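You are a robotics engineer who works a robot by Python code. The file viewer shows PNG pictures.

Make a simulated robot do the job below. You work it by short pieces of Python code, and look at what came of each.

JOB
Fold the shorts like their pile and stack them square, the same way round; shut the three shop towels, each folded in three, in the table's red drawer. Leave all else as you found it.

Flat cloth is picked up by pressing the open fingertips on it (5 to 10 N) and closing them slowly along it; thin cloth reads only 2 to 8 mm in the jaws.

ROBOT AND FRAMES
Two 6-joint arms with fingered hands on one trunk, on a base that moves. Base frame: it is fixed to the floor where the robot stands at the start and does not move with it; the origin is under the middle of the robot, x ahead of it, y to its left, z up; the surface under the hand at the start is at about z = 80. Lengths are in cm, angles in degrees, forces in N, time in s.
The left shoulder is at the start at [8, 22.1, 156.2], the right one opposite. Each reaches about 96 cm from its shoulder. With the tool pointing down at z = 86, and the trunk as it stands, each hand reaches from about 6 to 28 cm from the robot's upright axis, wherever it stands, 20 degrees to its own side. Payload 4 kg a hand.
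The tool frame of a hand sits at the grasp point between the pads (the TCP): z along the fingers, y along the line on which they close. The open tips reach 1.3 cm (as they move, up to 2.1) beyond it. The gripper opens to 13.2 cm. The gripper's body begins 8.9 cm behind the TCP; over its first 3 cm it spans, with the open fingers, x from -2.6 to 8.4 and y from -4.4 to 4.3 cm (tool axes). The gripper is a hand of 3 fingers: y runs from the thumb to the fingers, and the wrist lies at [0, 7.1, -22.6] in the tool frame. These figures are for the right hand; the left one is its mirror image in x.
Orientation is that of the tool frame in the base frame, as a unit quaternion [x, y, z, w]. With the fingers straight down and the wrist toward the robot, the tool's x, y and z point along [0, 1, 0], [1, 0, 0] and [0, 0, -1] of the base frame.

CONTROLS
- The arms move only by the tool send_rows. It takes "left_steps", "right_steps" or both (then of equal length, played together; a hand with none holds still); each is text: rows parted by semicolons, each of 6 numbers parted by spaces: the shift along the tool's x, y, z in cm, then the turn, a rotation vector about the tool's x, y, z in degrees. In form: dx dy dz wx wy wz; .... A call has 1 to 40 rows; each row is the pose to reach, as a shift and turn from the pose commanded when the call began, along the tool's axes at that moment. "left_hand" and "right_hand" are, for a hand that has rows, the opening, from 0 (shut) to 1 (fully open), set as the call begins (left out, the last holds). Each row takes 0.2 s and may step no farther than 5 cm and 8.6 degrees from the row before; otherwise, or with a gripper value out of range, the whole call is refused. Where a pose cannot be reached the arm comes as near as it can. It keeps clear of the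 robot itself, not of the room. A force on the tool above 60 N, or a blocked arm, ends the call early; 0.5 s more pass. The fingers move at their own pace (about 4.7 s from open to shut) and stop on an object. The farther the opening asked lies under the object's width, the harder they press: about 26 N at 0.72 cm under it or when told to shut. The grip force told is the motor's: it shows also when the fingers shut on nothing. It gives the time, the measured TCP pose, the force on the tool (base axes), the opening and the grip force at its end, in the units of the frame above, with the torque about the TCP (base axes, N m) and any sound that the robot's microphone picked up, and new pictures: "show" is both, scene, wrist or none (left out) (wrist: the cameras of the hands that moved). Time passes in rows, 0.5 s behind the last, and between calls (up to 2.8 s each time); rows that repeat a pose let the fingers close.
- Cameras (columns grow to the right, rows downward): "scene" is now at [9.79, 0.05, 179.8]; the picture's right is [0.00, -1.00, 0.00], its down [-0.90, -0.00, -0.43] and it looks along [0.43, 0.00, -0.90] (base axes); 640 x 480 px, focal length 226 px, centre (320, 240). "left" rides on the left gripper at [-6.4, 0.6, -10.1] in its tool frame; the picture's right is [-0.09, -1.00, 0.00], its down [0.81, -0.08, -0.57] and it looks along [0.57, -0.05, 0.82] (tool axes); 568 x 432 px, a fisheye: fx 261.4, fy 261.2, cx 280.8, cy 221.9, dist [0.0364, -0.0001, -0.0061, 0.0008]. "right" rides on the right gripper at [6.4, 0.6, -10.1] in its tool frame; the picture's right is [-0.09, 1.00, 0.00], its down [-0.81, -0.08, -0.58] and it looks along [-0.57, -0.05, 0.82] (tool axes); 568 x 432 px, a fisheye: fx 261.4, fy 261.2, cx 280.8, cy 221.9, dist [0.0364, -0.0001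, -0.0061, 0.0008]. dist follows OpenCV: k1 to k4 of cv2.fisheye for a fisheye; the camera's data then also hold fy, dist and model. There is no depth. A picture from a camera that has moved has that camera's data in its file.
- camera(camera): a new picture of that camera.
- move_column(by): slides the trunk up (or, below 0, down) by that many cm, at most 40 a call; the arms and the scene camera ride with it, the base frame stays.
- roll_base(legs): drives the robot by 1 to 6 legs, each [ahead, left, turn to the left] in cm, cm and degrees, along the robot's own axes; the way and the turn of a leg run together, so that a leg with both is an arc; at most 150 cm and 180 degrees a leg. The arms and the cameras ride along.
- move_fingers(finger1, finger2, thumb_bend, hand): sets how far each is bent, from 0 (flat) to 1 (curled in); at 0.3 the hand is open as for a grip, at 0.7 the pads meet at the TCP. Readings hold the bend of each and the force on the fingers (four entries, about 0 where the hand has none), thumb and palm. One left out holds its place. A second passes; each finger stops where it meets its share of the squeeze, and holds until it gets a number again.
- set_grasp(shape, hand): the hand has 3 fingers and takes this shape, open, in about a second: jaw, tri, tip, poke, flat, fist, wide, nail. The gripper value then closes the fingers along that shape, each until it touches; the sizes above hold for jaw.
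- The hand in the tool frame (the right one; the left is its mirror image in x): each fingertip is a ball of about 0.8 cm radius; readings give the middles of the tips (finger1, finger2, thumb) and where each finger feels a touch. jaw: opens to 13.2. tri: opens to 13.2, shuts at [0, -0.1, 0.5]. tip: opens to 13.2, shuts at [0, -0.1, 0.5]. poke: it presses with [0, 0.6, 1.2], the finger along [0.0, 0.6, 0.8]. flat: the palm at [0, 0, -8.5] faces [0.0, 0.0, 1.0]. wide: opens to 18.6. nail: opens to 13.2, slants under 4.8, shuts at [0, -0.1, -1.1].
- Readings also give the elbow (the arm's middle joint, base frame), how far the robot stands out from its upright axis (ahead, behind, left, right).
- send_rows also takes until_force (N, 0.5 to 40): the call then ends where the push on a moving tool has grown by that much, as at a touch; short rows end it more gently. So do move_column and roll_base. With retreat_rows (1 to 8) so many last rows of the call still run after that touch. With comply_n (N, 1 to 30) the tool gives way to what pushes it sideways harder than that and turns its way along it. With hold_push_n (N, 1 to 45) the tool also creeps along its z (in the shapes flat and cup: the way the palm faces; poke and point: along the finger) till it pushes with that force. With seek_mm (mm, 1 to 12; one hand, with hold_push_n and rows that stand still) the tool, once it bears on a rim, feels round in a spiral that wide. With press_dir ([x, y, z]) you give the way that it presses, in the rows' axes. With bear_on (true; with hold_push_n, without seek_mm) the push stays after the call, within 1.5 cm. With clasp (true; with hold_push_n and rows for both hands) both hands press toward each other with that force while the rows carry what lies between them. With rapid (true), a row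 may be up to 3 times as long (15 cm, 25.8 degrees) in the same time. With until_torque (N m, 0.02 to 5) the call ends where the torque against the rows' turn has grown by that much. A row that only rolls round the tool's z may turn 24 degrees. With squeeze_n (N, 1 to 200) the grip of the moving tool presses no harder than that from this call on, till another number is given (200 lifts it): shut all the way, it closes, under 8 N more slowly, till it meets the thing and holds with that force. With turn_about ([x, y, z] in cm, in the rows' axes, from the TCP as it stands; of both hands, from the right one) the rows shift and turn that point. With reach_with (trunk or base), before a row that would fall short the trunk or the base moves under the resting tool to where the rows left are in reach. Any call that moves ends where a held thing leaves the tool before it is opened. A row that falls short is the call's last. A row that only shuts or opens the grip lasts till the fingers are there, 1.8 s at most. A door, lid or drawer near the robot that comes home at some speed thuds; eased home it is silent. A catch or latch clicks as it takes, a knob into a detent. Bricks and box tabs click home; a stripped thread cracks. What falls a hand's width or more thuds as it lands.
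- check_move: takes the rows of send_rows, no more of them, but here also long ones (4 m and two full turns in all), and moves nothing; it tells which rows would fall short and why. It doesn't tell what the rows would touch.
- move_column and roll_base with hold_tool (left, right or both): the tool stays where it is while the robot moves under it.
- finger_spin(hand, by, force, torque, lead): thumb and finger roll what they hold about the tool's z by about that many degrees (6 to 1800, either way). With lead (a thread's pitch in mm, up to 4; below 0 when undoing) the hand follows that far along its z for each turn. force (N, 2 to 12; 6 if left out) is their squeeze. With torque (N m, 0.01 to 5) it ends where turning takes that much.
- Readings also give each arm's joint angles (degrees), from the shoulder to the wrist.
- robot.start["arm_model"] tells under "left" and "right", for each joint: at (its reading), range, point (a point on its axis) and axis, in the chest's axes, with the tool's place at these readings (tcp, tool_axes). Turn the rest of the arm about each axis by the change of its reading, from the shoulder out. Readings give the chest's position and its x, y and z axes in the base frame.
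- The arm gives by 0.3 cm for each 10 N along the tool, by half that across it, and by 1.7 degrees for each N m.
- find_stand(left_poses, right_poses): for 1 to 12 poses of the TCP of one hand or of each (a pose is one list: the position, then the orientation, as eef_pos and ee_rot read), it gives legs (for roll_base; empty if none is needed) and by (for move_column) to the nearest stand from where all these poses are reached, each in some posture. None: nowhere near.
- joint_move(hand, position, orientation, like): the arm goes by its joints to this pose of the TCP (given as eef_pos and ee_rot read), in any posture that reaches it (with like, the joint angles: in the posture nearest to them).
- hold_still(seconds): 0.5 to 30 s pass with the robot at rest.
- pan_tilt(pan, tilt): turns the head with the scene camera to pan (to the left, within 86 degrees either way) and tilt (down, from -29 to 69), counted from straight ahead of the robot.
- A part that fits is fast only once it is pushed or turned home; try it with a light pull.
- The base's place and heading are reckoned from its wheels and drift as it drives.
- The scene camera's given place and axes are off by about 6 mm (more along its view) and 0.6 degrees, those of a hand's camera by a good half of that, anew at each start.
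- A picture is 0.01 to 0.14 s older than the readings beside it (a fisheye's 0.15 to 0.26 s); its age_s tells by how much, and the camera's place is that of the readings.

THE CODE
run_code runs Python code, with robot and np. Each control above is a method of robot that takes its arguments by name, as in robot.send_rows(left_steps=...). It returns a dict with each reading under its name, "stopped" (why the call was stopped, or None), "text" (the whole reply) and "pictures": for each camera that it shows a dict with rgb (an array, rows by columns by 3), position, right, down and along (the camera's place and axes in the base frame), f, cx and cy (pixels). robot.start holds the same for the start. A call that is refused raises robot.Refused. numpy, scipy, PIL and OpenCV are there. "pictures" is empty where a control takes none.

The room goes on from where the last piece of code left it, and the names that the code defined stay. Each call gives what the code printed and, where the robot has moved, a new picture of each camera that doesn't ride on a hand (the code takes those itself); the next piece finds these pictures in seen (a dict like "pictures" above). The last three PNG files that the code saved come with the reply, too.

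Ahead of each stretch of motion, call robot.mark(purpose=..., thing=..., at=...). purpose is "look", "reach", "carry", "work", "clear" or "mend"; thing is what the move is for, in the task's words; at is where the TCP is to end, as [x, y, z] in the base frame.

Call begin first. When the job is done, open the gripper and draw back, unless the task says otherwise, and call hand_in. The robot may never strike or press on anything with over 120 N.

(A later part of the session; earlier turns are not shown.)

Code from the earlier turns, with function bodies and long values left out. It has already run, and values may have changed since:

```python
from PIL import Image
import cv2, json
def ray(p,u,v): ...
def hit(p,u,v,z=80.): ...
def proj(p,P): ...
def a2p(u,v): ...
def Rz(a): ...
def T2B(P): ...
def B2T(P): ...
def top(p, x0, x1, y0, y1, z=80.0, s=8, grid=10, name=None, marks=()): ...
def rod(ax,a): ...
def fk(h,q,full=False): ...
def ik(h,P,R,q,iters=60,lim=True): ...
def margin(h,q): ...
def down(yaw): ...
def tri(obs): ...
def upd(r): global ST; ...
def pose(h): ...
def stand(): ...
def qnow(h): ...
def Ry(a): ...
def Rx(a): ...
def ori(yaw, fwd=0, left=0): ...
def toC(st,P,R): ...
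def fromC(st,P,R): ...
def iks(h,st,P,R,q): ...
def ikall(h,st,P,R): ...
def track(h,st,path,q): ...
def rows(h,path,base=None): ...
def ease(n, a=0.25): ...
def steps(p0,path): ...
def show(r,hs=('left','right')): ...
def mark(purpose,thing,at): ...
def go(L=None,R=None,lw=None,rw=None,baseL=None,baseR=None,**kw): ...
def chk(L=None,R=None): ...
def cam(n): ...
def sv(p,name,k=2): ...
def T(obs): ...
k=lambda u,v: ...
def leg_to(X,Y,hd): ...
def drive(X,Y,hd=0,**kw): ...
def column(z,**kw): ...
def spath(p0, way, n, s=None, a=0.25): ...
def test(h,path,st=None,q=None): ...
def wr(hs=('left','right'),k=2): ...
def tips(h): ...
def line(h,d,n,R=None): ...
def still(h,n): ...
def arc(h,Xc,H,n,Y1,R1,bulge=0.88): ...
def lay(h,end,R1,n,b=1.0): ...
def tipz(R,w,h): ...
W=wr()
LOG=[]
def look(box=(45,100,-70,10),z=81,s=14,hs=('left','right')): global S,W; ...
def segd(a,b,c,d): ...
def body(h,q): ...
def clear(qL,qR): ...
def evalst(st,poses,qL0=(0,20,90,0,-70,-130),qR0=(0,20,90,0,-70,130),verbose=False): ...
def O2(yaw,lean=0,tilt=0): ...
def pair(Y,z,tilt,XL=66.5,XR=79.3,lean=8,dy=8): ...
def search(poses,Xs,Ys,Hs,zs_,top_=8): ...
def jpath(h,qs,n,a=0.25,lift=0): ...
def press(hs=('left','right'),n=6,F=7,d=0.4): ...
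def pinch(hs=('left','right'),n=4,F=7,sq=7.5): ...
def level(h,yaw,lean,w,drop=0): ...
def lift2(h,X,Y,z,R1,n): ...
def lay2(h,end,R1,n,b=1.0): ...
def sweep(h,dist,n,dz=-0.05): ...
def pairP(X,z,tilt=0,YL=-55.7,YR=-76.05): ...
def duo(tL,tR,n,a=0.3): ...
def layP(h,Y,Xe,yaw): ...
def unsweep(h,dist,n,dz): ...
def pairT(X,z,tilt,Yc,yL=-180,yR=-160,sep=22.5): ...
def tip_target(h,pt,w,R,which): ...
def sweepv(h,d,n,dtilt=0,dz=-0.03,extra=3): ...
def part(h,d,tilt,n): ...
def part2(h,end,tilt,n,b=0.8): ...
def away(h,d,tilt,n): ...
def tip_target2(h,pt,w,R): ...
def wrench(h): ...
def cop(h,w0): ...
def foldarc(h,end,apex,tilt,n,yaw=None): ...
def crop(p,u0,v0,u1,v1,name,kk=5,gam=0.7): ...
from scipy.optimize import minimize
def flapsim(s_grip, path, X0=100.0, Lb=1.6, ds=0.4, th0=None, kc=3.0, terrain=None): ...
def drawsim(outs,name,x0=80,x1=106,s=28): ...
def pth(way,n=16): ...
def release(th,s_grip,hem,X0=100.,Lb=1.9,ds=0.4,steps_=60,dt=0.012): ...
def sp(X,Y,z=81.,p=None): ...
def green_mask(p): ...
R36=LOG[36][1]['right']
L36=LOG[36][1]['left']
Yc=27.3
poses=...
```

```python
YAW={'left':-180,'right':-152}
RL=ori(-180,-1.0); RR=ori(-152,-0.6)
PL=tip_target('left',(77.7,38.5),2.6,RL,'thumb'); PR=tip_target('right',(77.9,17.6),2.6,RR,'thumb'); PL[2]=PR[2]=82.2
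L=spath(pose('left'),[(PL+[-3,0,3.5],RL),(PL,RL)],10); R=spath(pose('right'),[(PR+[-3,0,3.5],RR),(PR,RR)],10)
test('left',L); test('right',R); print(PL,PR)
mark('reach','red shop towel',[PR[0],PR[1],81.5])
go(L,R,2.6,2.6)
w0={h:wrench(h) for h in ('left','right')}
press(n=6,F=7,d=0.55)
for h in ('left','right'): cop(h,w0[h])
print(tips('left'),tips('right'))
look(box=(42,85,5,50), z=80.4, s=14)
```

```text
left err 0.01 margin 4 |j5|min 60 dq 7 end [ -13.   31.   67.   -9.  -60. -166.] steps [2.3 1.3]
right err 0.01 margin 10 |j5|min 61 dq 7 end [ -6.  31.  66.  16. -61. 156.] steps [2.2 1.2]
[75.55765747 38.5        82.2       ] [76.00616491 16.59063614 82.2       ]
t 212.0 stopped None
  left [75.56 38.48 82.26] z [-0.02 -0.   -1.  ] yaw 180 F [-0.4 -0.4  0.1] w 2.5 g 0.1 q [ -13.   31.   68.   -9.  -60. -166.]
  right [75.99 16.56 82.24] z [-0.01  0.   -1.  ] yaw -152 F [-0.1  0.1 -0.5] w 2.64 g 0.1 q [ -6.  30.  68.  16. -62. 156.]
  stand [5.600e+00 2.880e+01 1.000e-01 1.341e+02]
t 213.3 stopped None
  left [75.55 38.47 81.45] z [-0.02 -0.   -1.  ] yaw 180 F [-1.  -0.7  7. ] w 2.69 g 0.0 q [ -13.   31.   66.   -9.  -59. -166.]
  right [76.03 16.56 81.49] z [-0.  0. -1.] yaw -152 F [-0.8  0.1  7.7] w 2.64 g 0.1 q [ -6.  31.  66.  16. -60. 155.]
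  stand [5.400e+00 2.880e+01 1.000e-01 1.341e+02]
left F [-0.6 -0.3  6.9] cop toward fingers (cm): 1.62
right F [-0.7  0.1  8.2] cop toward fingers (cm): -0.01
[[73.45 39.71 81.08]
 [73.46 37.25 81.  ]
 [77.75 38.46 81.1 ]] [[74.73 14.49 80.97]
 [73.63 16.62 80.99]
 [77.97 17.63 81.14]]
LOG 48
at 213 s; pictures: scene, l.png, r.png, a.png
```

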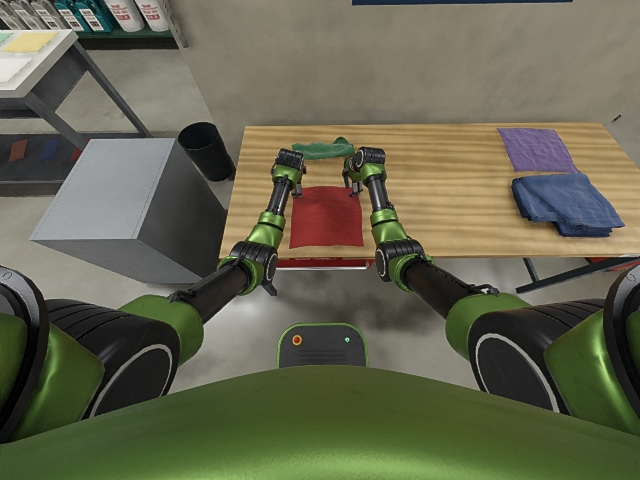

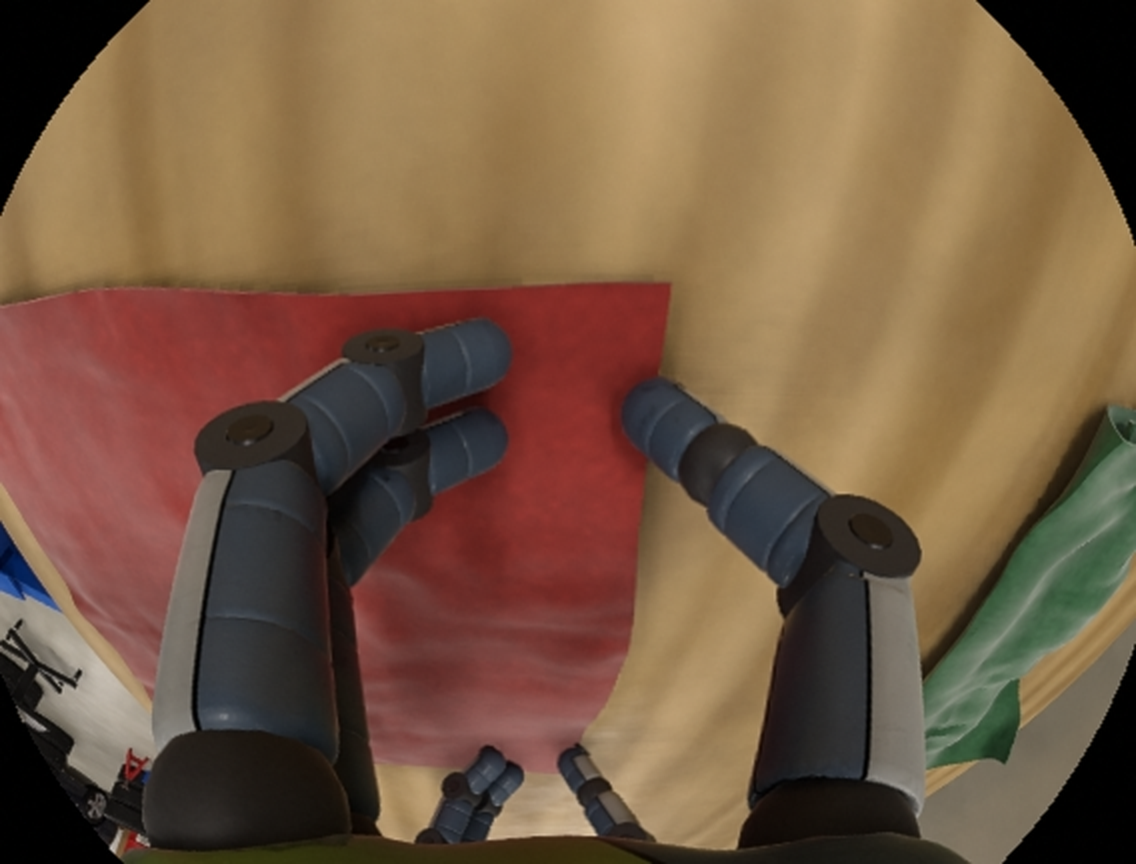

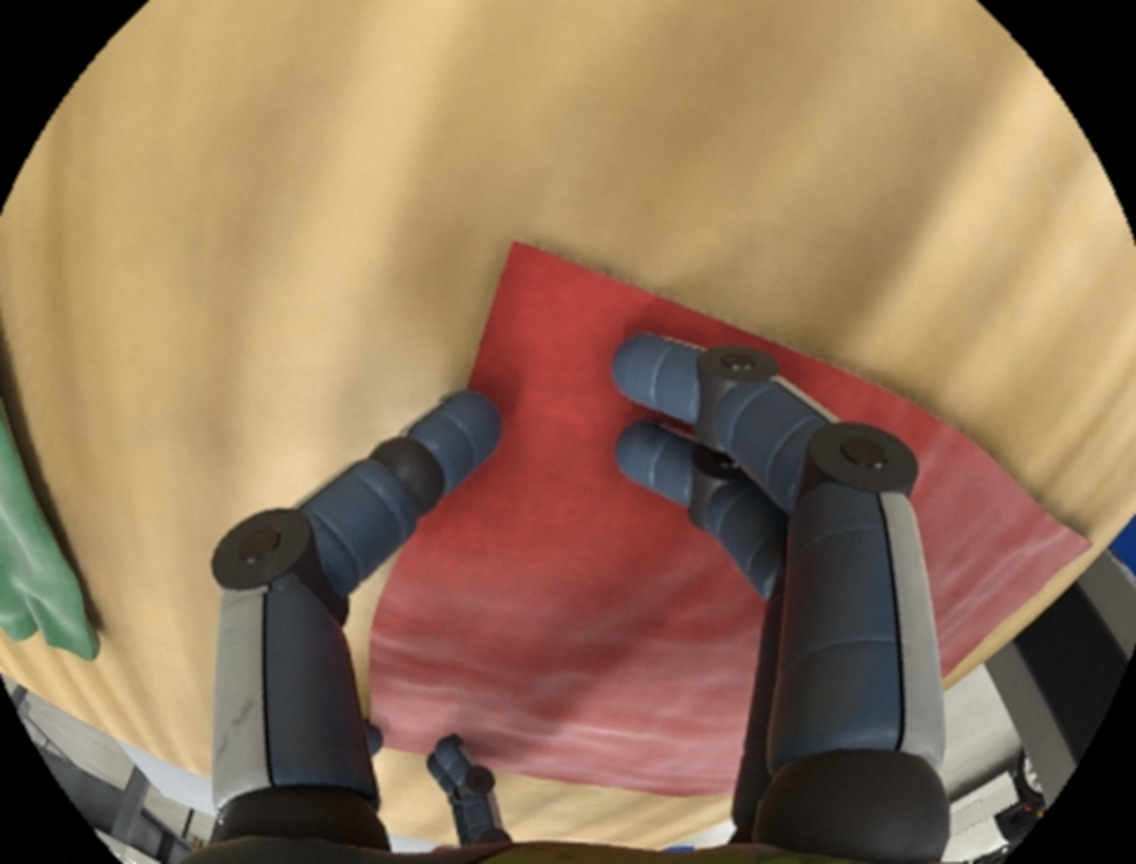

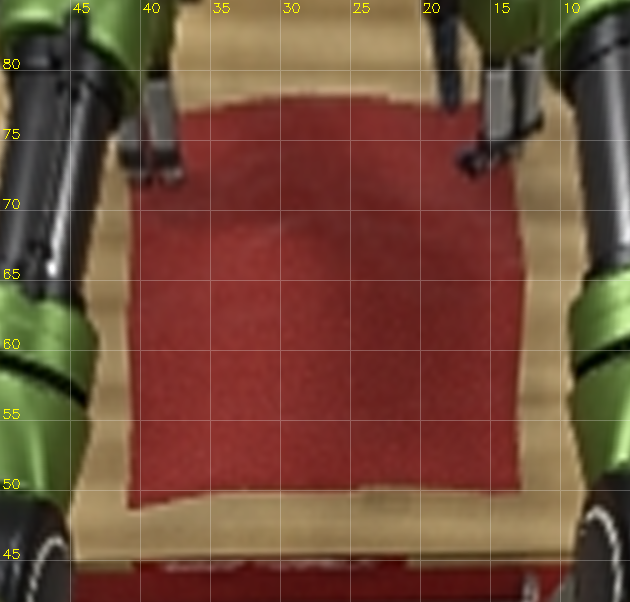

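```python
print(B2T(hit(W['left'],*k(662,375),80.35)).round(2),B2T(hit(W['right'],*k(470,385),80.35)).round(2))
mark('work','red shop towel',[74.9,16,81.5])
go(sweepv('left',[-1.3,0,0],6,dtilt=-0.9),sweepv('right',[-1.12,-0.6,0],6,dtilt=-0.3),0,0,hold_push_n=7.5,squeeze_n=12)
print(tips('left'),tips('right'))
look(box=(42,85,5,50), z=80.4, s=14)
```

```text
[77.84 39.38 80.35] [78.24 17.15 80.35]
t 215.6 stopped None
  left [74.27 38.35 81.56] z [-0.03 -0.01 -1.  ] yaw 180 F [-0.1 -3.5  6.8] w 0.13 g 12.1 q [ -13.   29.   69.   -8.  -61. -166.]
  right [74.9  16.17 81.47] z [-0.    0.01 -1.  ] yaw -152 F [0.7 4.3 6.2] w 0.03 g 12.0 q [ -6.  29.  70.  16. -62. 155.]
  stand [5.400e+00 2.880e+01 1.000e-01 1.341e+02]
[[73.87 39.55 81.  ]
 [73.98 37.09 80.96]
 [75.58 38.33 81.3 ]] [[75.23 14.96 80.96]
 [74.32 17.12 81.07]
 [76.19 16.88 81.11]]
LOG 49
at 216 s; pictures: scene, l.png, r.png, a.png
```

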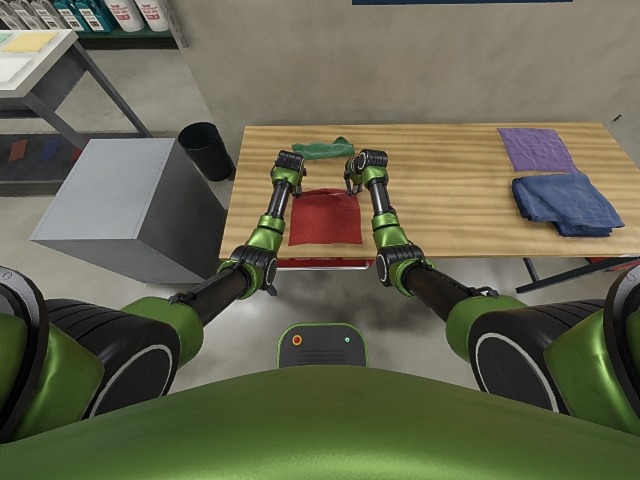

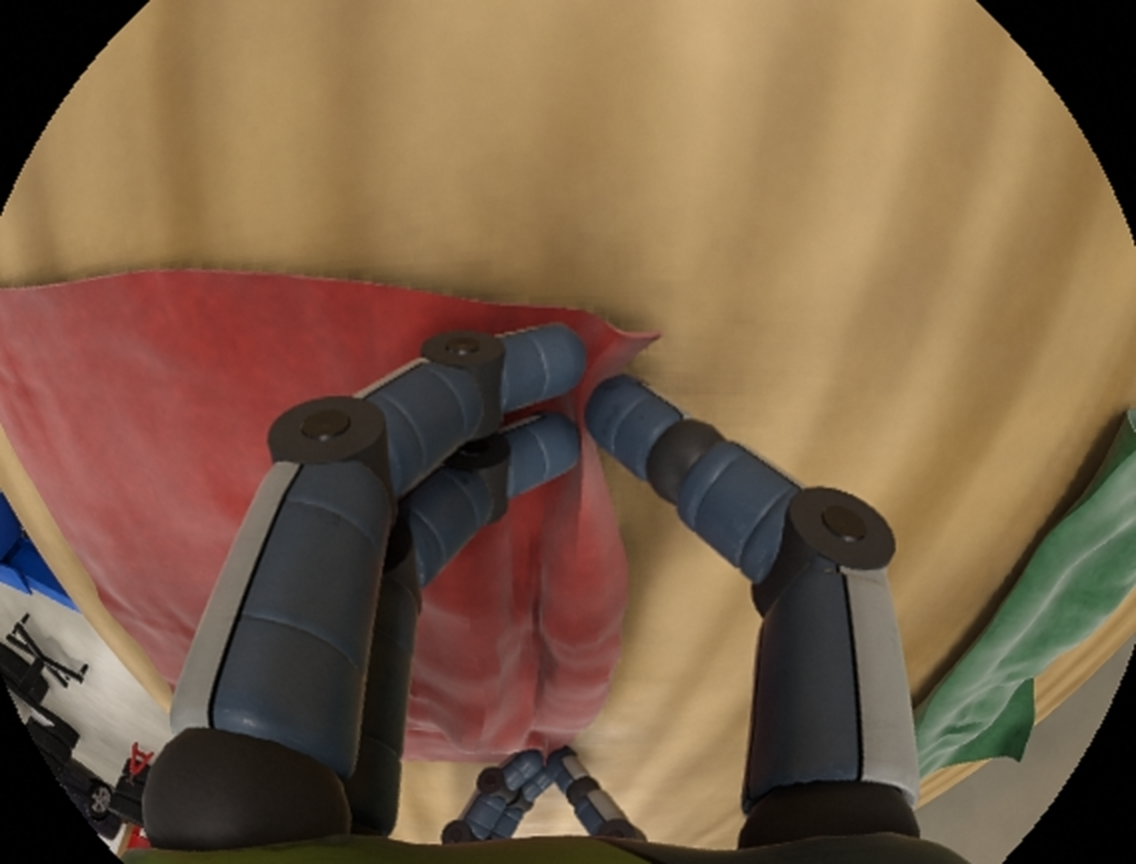

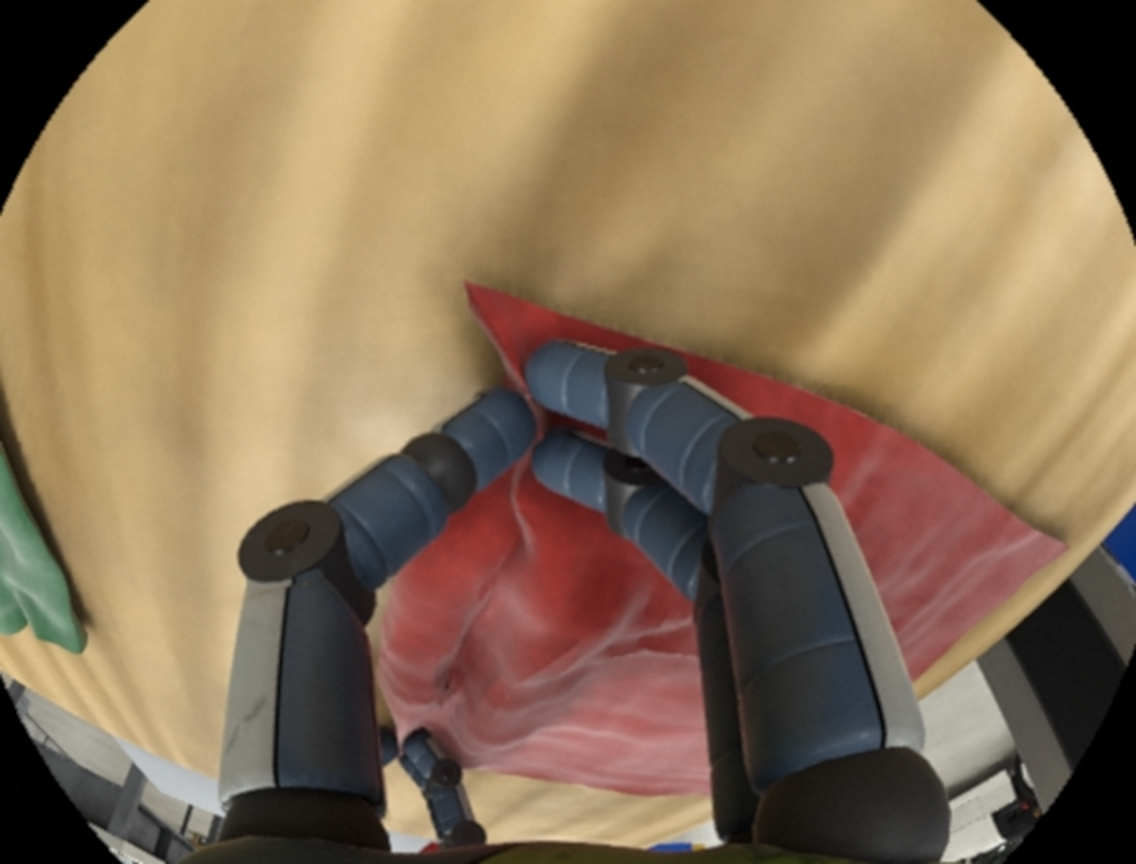

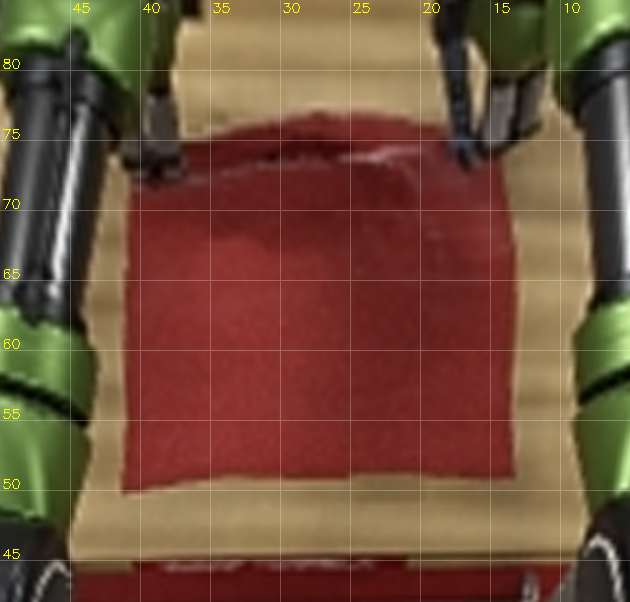

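```python
print(B2T(hit(W['right'],*k(1066,548),80.35)).round(1))
L=spath(pose('left'),[(np.array([73.0,38.1,83.9]),ori(-180,7)),(np.array([68.6,38.1,85.9]),ori(-180,25)),(np.array([63.3,38.3,83.6]),ori(-180,40))],15,s=[0,0.24,0.6,1],a=0.22)
R=spath(pose('right'),[(np.array([73.6,16.6,83.9]),ori(-152,7)),(np.array([69.1,16.7,85.9]),ori(-152,25)),(np.array([63.8,16.7,83.6]),ori(-152,40))],15,s=[0,0.24,0.6,1],a=0.22)
test('left',L); test('right',R); chk(L,R)
mark('work','red shop towel',R[-1][0])
go(L,R,squeeze_n=14)
look(box=(42,85,5,50), z=80.4, s=14)
```

```text
[49.9 13.9 80.4]
left err 0.02 margin 6 |j5|min 28 dq 7 end [ -23.   -8.  104.  -54.  -28. -125.] steps [1.3 4.3]
right err 0.01 margin 16 |j5|min 21 dq 6 end [-12.  -9. 106.  17. -21. 145.] steps [1.3 4.3]
every row is in reach
t 219.2 stopped None
  left [63.23 38.32 83.26] z [ 0.64  0.01 -0.77] yaw -180 F [ 0.7 -1.8 -2.5] w 0.0 g 13.5 q [ -23.   -8.  104.  -55.  -29. -124.]
  right [63.75 16.54 83.32] z [ 0.63 -0.   -0.77] yaw -145 F [-0.   0.6  2. ] w 0.0 g 13.4 q [-12. -10. 107.  17. -22. 145.]
  stand [5.400e+00 2.880e+01 1.000e-01 1.341e+02]
LOG 50
at 219 s; pictures: scene, l.png, r.png, a.png
```

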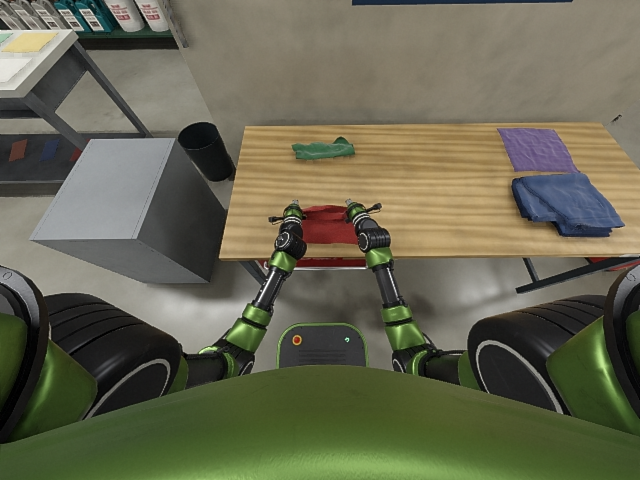

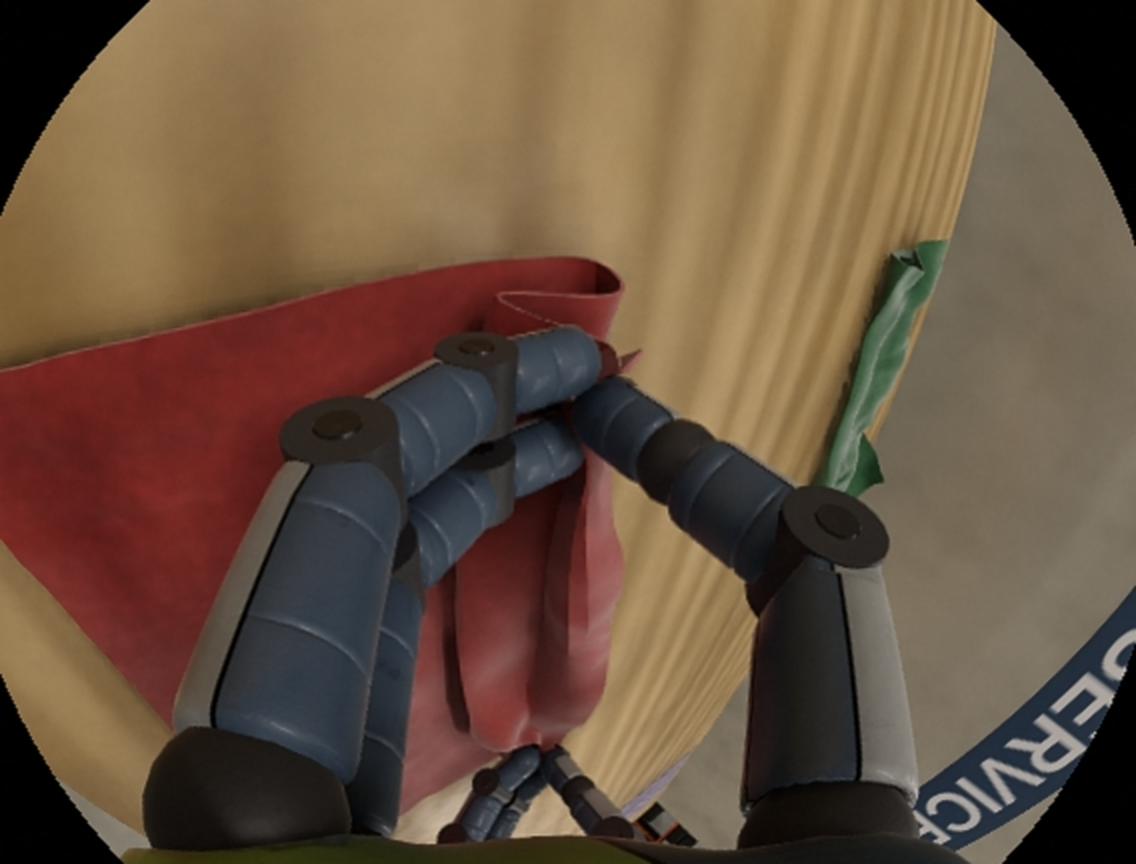

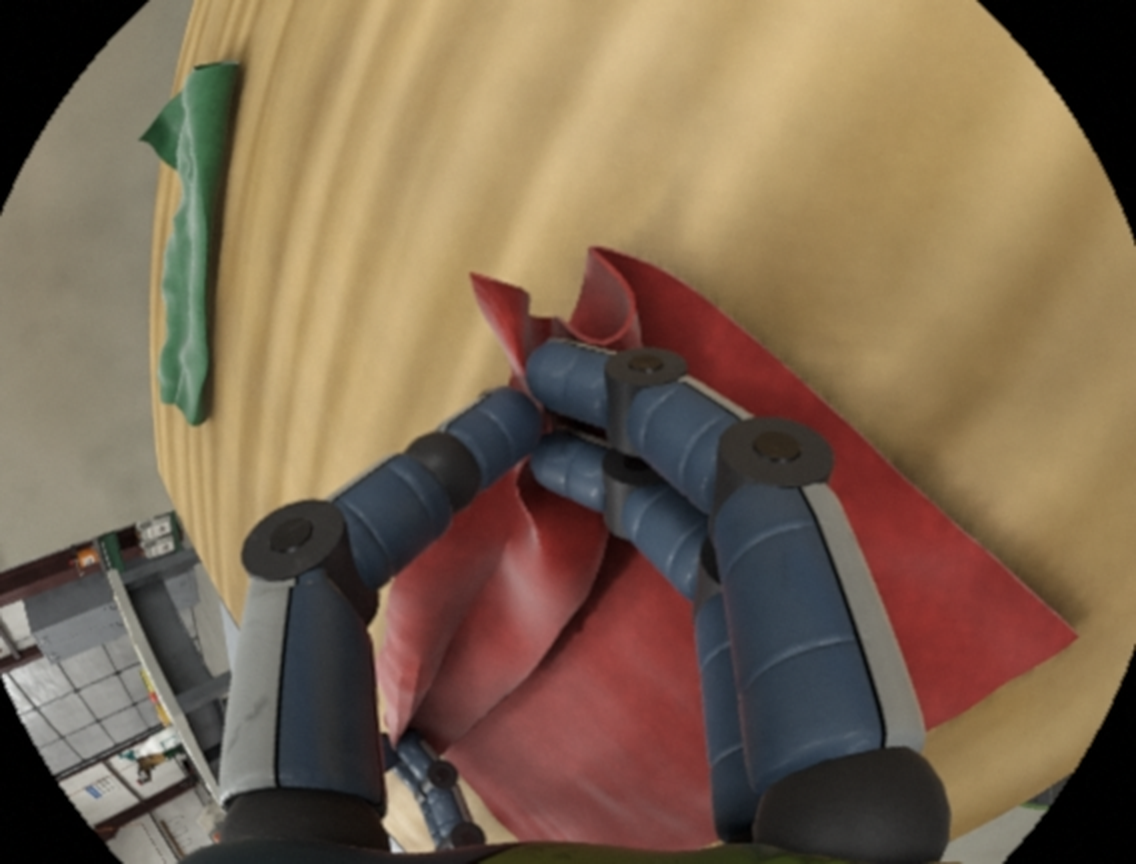

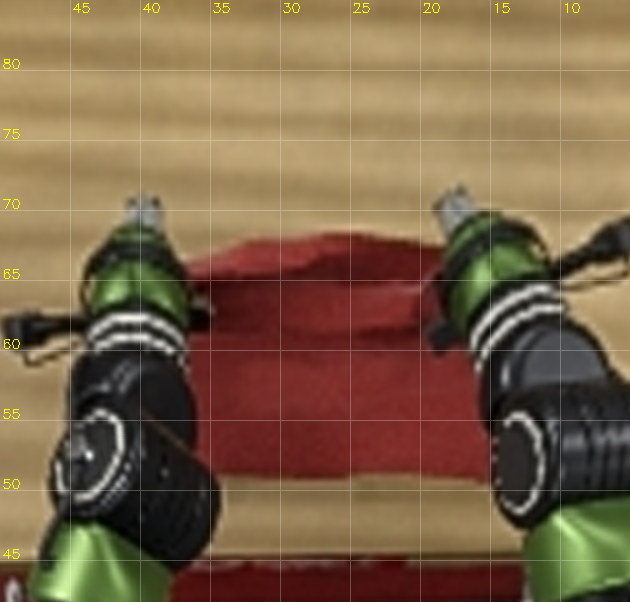

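```python
crop(W['left'],400,230,700,800,'l.png',4,gam=0.6)
crop(W['right'],350,220,720,800,'r.png',4,gam=0.6)
for n,uv in dict(fold=(624,285),belly=(497,298),bellymid=(455,620),corner=(642,350),hemmid=(622,580)).items(): print(n,[B2T(hit(W['left'],*k(*uv),z)).round(1) for z in (80.6,81.2,82,83,84)])
for n,uv in dict(fold=(590,249),belly=(633,305),top=(590,340),b2=(555,320),k=(528,292),corner=(470,272),bellymid=(575,610),near=(1079,636)).items(): print(n,[B2T(hit(W['right'],*k(*uv),z)).round(1) for z in (80.35,81.2,82,83,84)])
print(tips('left'),tips('right'))
```

```text
fold [array([67.6, 40.3, 80.6]), array([66.9, 40.5, 81.2]), array([66. , 40.9, 82. ]), array([64.9, 41.3, 83. ]), array([63.8, 41.7, 84. ])]
belly [array([63.1, 40.5, 80.6]), array([62.7, 40.7, 81.2]), array([62.1, 41.1, 82. ]), array([61.5, 41.5, 83. ]), array([60.8, 41.9, 84. ])]
bellymid [array([61.6, 29. , 80.6]), array([61.2, 30. , 81.2]), array([60.8, 31.2, 82. ]), array([60.3, 32.7, 83. ]), array([59.8, 34.3, 84. ])]
corner [array([69. , 37.8, 80.6]), array([68.2, 38.2, 81.2]), array([67.2, 38.8, 82. ]), array([65.9, 39.5, 83. ]), array([64.7, 40.1, 84. ])]
hemmid [array([71. , 25. , 80.6]), array([70.1, 26.2, 81.2]), array([68.9, 27.7, 82. ]), array([67.5, 29.7, 83. ]), array([66. , 31.6, 84. ])]
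fold [array([66.7, 13.5, 80.4]), array([66.2, 13.3, 81.2]), array([65.7, 13.2, 82. ]), array([65.1, 12.9, 83. ]), array([64.5, 12.7, 84. ])]
belly [array([64.8, 14.2, 80.4]), array([64.4, 14. , 81.2]), array([64.1, 13.7, 82. ]), array([63.6, 13.5, 83. ]), array([63.2, 13.2, 84. ])]
top [array([65.5, 15.8, 80.4]), array([65.1, 15.4, 81.2]), array([64.7, 15.1, 82. ]), array([64.2, 14.7, 83. ]), array([63.7, 14.3, 84. ])]
b2 [array([66.8, 15.9, 80.4]), array([66.3, 15.5, 81.2]), array([65.8, 15.2, 82. ]), array([65.2, 14.8, 83. ]), array([64.6, 14.3, 84. ])]
k [array([68.1, 15.7, 80.4]), array([67.5, 15.3, 81.2]), array([66.9, 15. , 82. ]), array([66.2, 14.6, 83. ]), array([65.5, 14.2, 84. ])]
corner [array([70.6, 16.2, 80.4]), array([69.8, 15.9, 81.2]), array([69.1, 15.5, 82. ]), array([68.2, 15. , 83. ]), array([67.3, 14.6, 84. ])]
bellymid [array([61.5, 24. , 80.4]), array([61.3, 23.1, 81.2]), array([61.2, 22.2, 82. ]), array([61. , 21.1, 83. ]), array([60.8, 20. , 84. ])]
near [array([50.4, 13.6, 80.4]), array([51. , 13.4, 81.2]), array([51.6, 13.2, 82. ]), array([52.3, 12.9, 83. ]), array([53. , 12.7, 84. ])]
[[63.39 39.49 82.91]
 [63.51 37.09 82.77]
 [64.16 38.33 83.79]] [[64.32 15.33 83.15]
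 [63.56 17.49 82.64]
 [64.87 17.18 83.73]]
at 219 s; pictures: l.png, r.png
```

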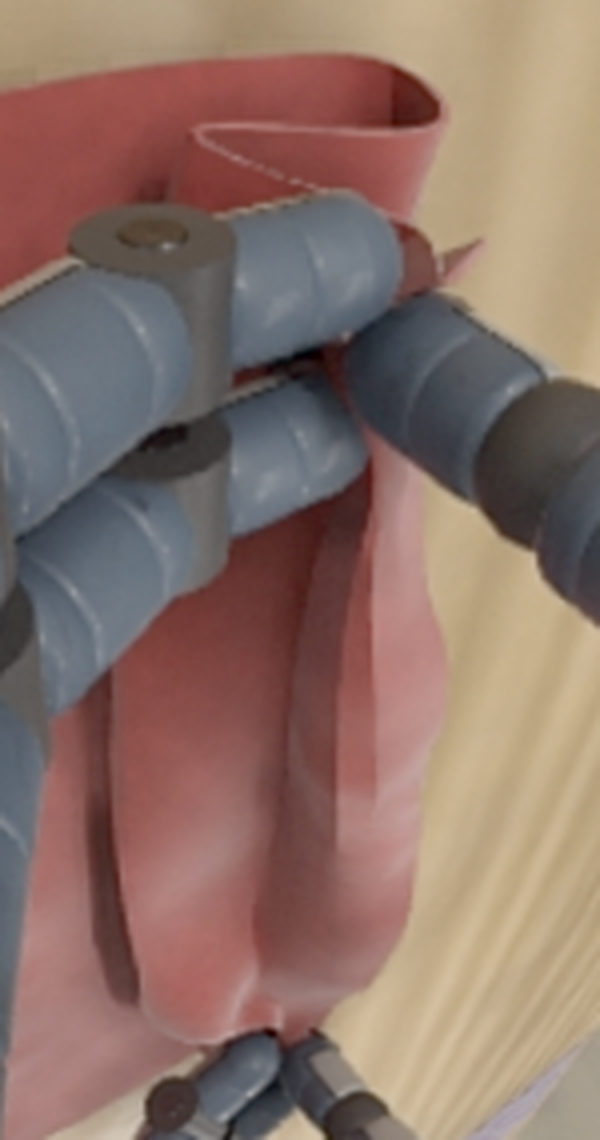

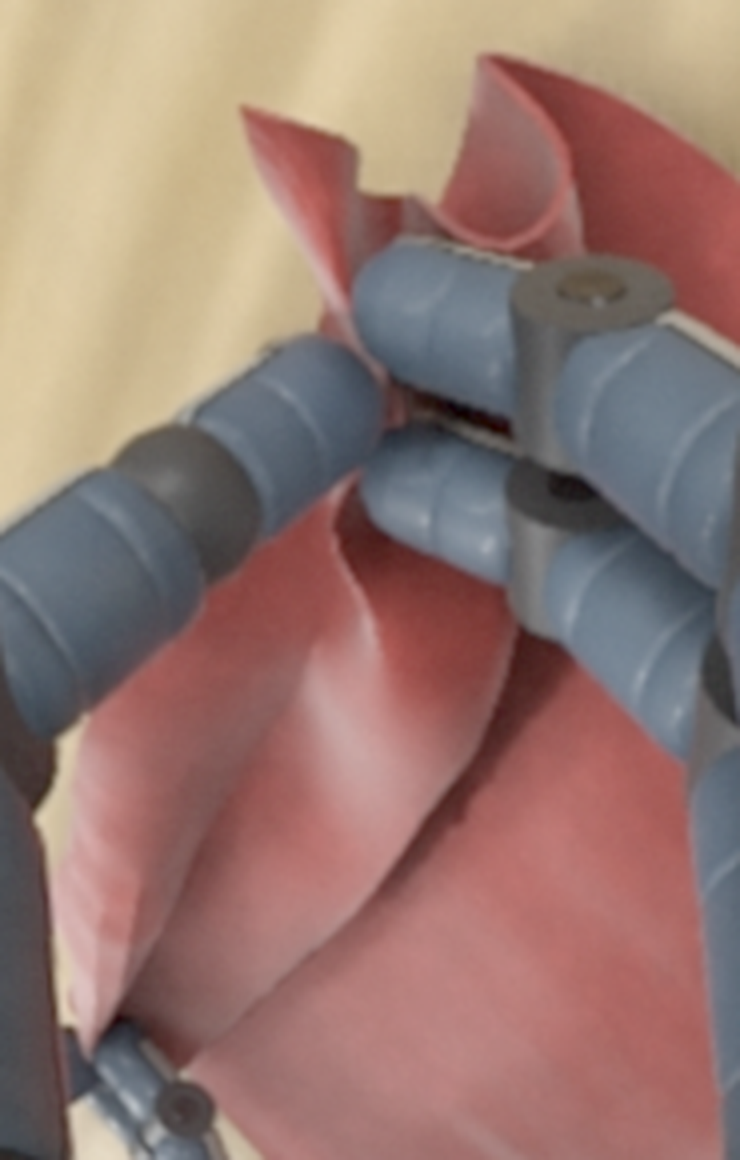

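```python
class Flap:
    # strip clamped flat at x=0 running toward +x; grip at material length L; hem beyond the grip of length hem (only after release)
    def __init__(s,L,Lb,ky,ds=0.35,mu=0.5):
        s.n=int(round(L/ds)); s.d=L/s.n; s.B=Lb**3; s.ky=ky; s.th=np.zeros(s.n); s.k0=np.zeros(s.n+1); s.mu=mu; s.N=np.zeros(s.n); s.out=[]
    def pos(s,t): return np.cumsum(np.cos(t))*s.d,np.cumsum(np.sin(t))*s.d
    def step(s,hx,hz,ang):
        d,B=s.d,s.B; te=np.radians(ang); x1,z1=s.pos(s.th); y=s.ky*d; wt=np.ones(s.n+1); wt[-1]=2.
        def E(t):
            x,z=s.pos(t); a=np.diff(np.r_[0,t,te])-s.k0; ac=np.clip(a,-y,y)
            hard=0.12
            e=B/d*np.sum(wt*(ac*(a-0.5*ac)+0.5*hard*(a+s.k0)**2)); m=B/d*wt*(ac+hard*(a+s.k0)); g=m[:-1]-m[1:]
            pen=np.minimum(z,0); e+=d*z.sum()+20*np.sum(pen**2); fz=d+40*pen
            r=np.sqrt((x-x1)**2+0.003); e+=s.mu*np.sum(s.N*r); fx=s.mu*s.N*(x-x1)/r
            e+=40*((x[-1]-hx)**2+(z[-1]-hz)**2); fx[-1]+=80*(x[-1]-hx); fz[-1]+=80*(z[-1]-hz)
            Fx=np.cumsum(fx[::-1])[::-1]; Fz=np.cumsum(fz[::-1])[::-1]
            return e,g+d*(-Fx*np.sin(t)+Fz*np.cos(t))
        s.th=minimize(E,s.th,jac=True,method='L-BFGS-B',options=dict(maxiter=400)).x
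        a=np.diff(np.r_[0,s.th,te]); s.k0=a-np.clip(a-s.k0,-y,y)
        x,z=s.pos(s.th); s.N=-40*np.minimum(z,0); s.out.append((np.r_[0,x],np.r_[0,z],80*(hx-x[-1]),80*(hz-z[-1])))
    def run(s,way,n,X0):
        for X,z,a in pth(way,n): s.step(X-X0,z,a)
        return s
def dr(fs,X0,name='a.png',x0=58,x1=78,s=24,cols=3,every=2):
    ims=[]
    for f,txt in fs:
        im=np.full((int(11*s),int((x1-x0)*s),3),255,np.uint8)
        for x in range(x0,x1,2): cv2.line(im,(int((x-x0)*s),0),(int((x-x0)*s),im.shape[0]),(220,220,220),1); cv2.putText(im,str(x),(int((x-x0)*s),12),0,0.4,(0,0,0),1)
        o=f.out[:-1][::every]+[f.out[-1]]
        for i,(x,z,fx,fz) in enumerate(o):
            c=(int(255*i/max(1,len(o)-1)),60,int(255-255*i/max(1,len(o)-1)))
            cv2.polylines(im,[np.c_[(x+X0-x0)*s,(10.5-z)*s].astype(np.int32)],False,c,2 if i==len(o)-1 else 1,cv2.LINE_AA)
        cv2.putText(im,txt,(5,30),0,0.5,(0,0,0),1); ims.append(im)
    while len(ims)%cols: ims.append(np.full_like(ims[0],255))
    Image.fromarray(np.vstack([np.hstack(ims[i:i+cols]) for i in range(0,len(ims),cols)])).save(name)
X0=58.; fs=[]; FS={}
import time; t_=time.time()
for Lb in (1.5,2.0,2.6):
    for ky in (0.1,0.25,0.5):
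        f=Flap(75.2-X0,Lb,ky).run([(75.0,0.1,0),(73.3,2.4,7),(68.9,4.4,25),(63.8,2.0,40)],20,X0); fs.append((f,'Lb %.1f ky %.2f'%(Lb,ky))); FS[Lb,ky]=f
dr(fs,X0); print(time.time()-t_)
```

```text
0.8692617416381836
at 219 s; pictures: a.png
```

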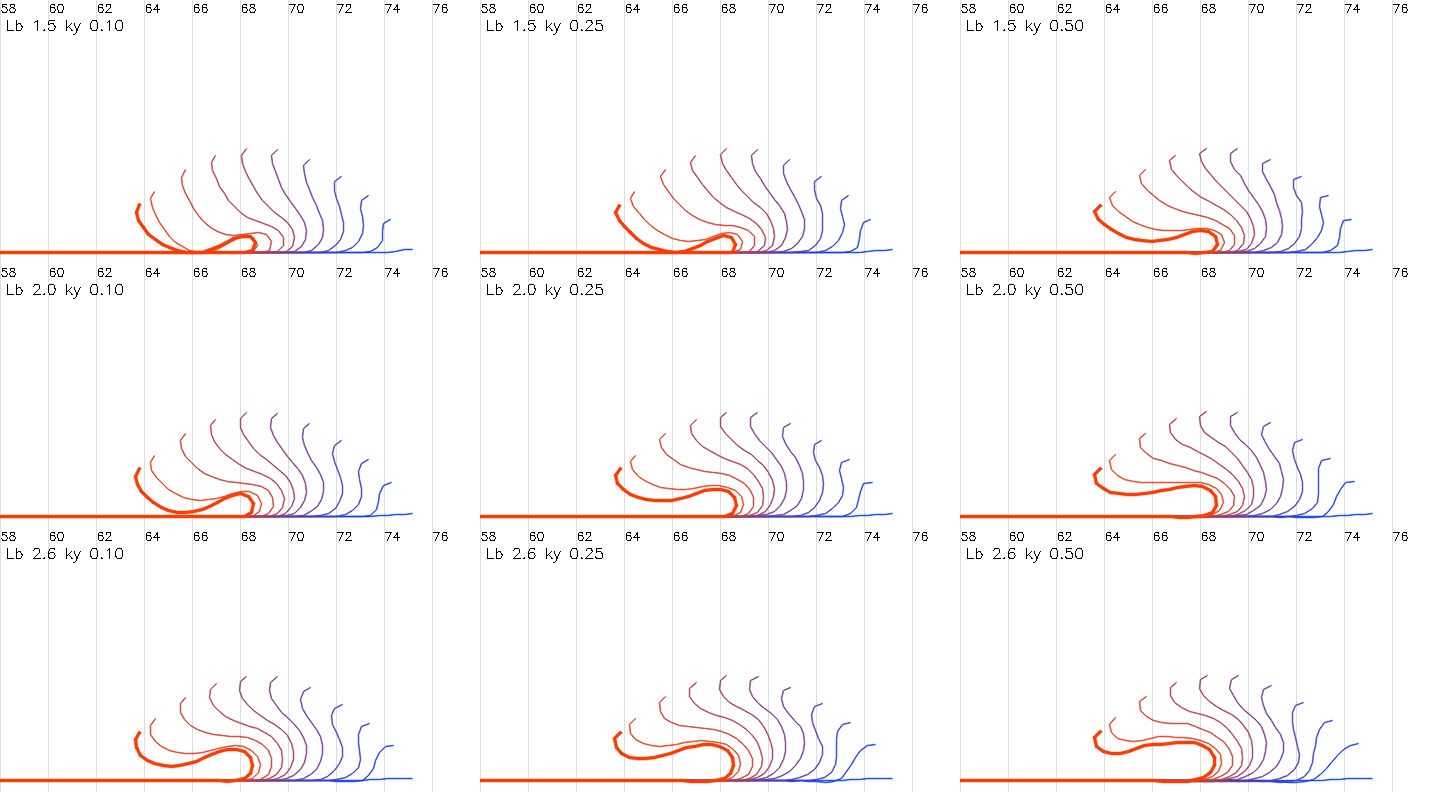

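```python
L=spath(pose('left'),[(np.array([64.6,38.3,85.2]),ori(-180,43)),(np.array([66.6,38.3,85.6]),ori(-180,48)),(np.array([66.9,38.3,84.9]),ori(-180,52))],10)
R=spath(pose('right'),[(np.array([65.2,16.6,85.2]),ori(-152,43)),(np.array([67.3,16.6,85.6]),ori(-152,48)),(np.array([67.6,16.6,84.9]),ori(-152,52))],10)
test('left',L); test('right',R); chk(L,R)
print([ (j['range']) for j in robot.start['arm_model']['left']['joints']] if 'joints' in robot.start['arm_model']['left'] else robot.start['arm_model']['left'].keys())
```

```text
left err 0.02 margin 42 |j5|min 22 dq 10 end [-22.  -6.  97. -93. -22. -88.] steps [0.8 2.3]
right err 0.02 margin 27 |j5|min 7 dq 14 end [-11.  -7.  99.  61.  -7.  98.] steps [0.8 2.3]
every row is in reach
dict_keys(['at', 'range', 'point', 'axis', 'slides', 'tcp', 'tool_axes'])
at 219 s; pictures: scene
```

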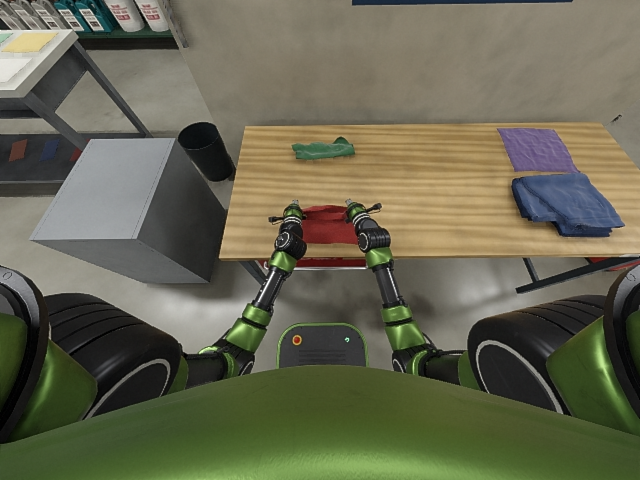

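```python
print(robot.start['arm_model']['left']['range'])
R=spath(pose('right'),[(np.array([65.2,16.6,85.2]),ori(-152,42)),(np.array([67.3,16.6,85.6]),ori(-152,45)),(np.array([67.6,16.6,84.9]),ori(-152,48))],10)
test('right',R)
mark('mend','red shop towel',R[-1][0])
go(L,R)
look(box=(42,85,5,50), z=80.4, s=14)
```

```text
[[-107.0, 107.0], [-66.0, 124.0], [0.0, 0.0], [2.0, 147.0], [-164.0, 164.0], [-115.0, 115.0], [-172.0, 172.0]]
right err 0.02 margin 27 |j5|min 12 dq 5 end [-11.  -6. 101.  34. -12. 126.] steps [0.9 1.7]
t 221.7 stopped None
  left [66.9  38.32 84.89] z [ 0.79  0.   -0.61] yaw 180 F [ 0.8 -0.8 -3.3] w 0.0 g 15.0 q [-22.  -6.  97. -94. -22. -87.]
  right [67.56 16.64 84.91] z [ 0.74 -0.   -0.67] yaw -142 F [-0.1  0.2  3. ] w 0.0 g 14.1 q [-11.  -6. 101.  32. -12. 127.]
  stand [5.400e+00 2.880e+01 1.000e-01 1.341e+02]
LOG 51
at 222 s; pictures: scene, l.png, r.png, a.png
```

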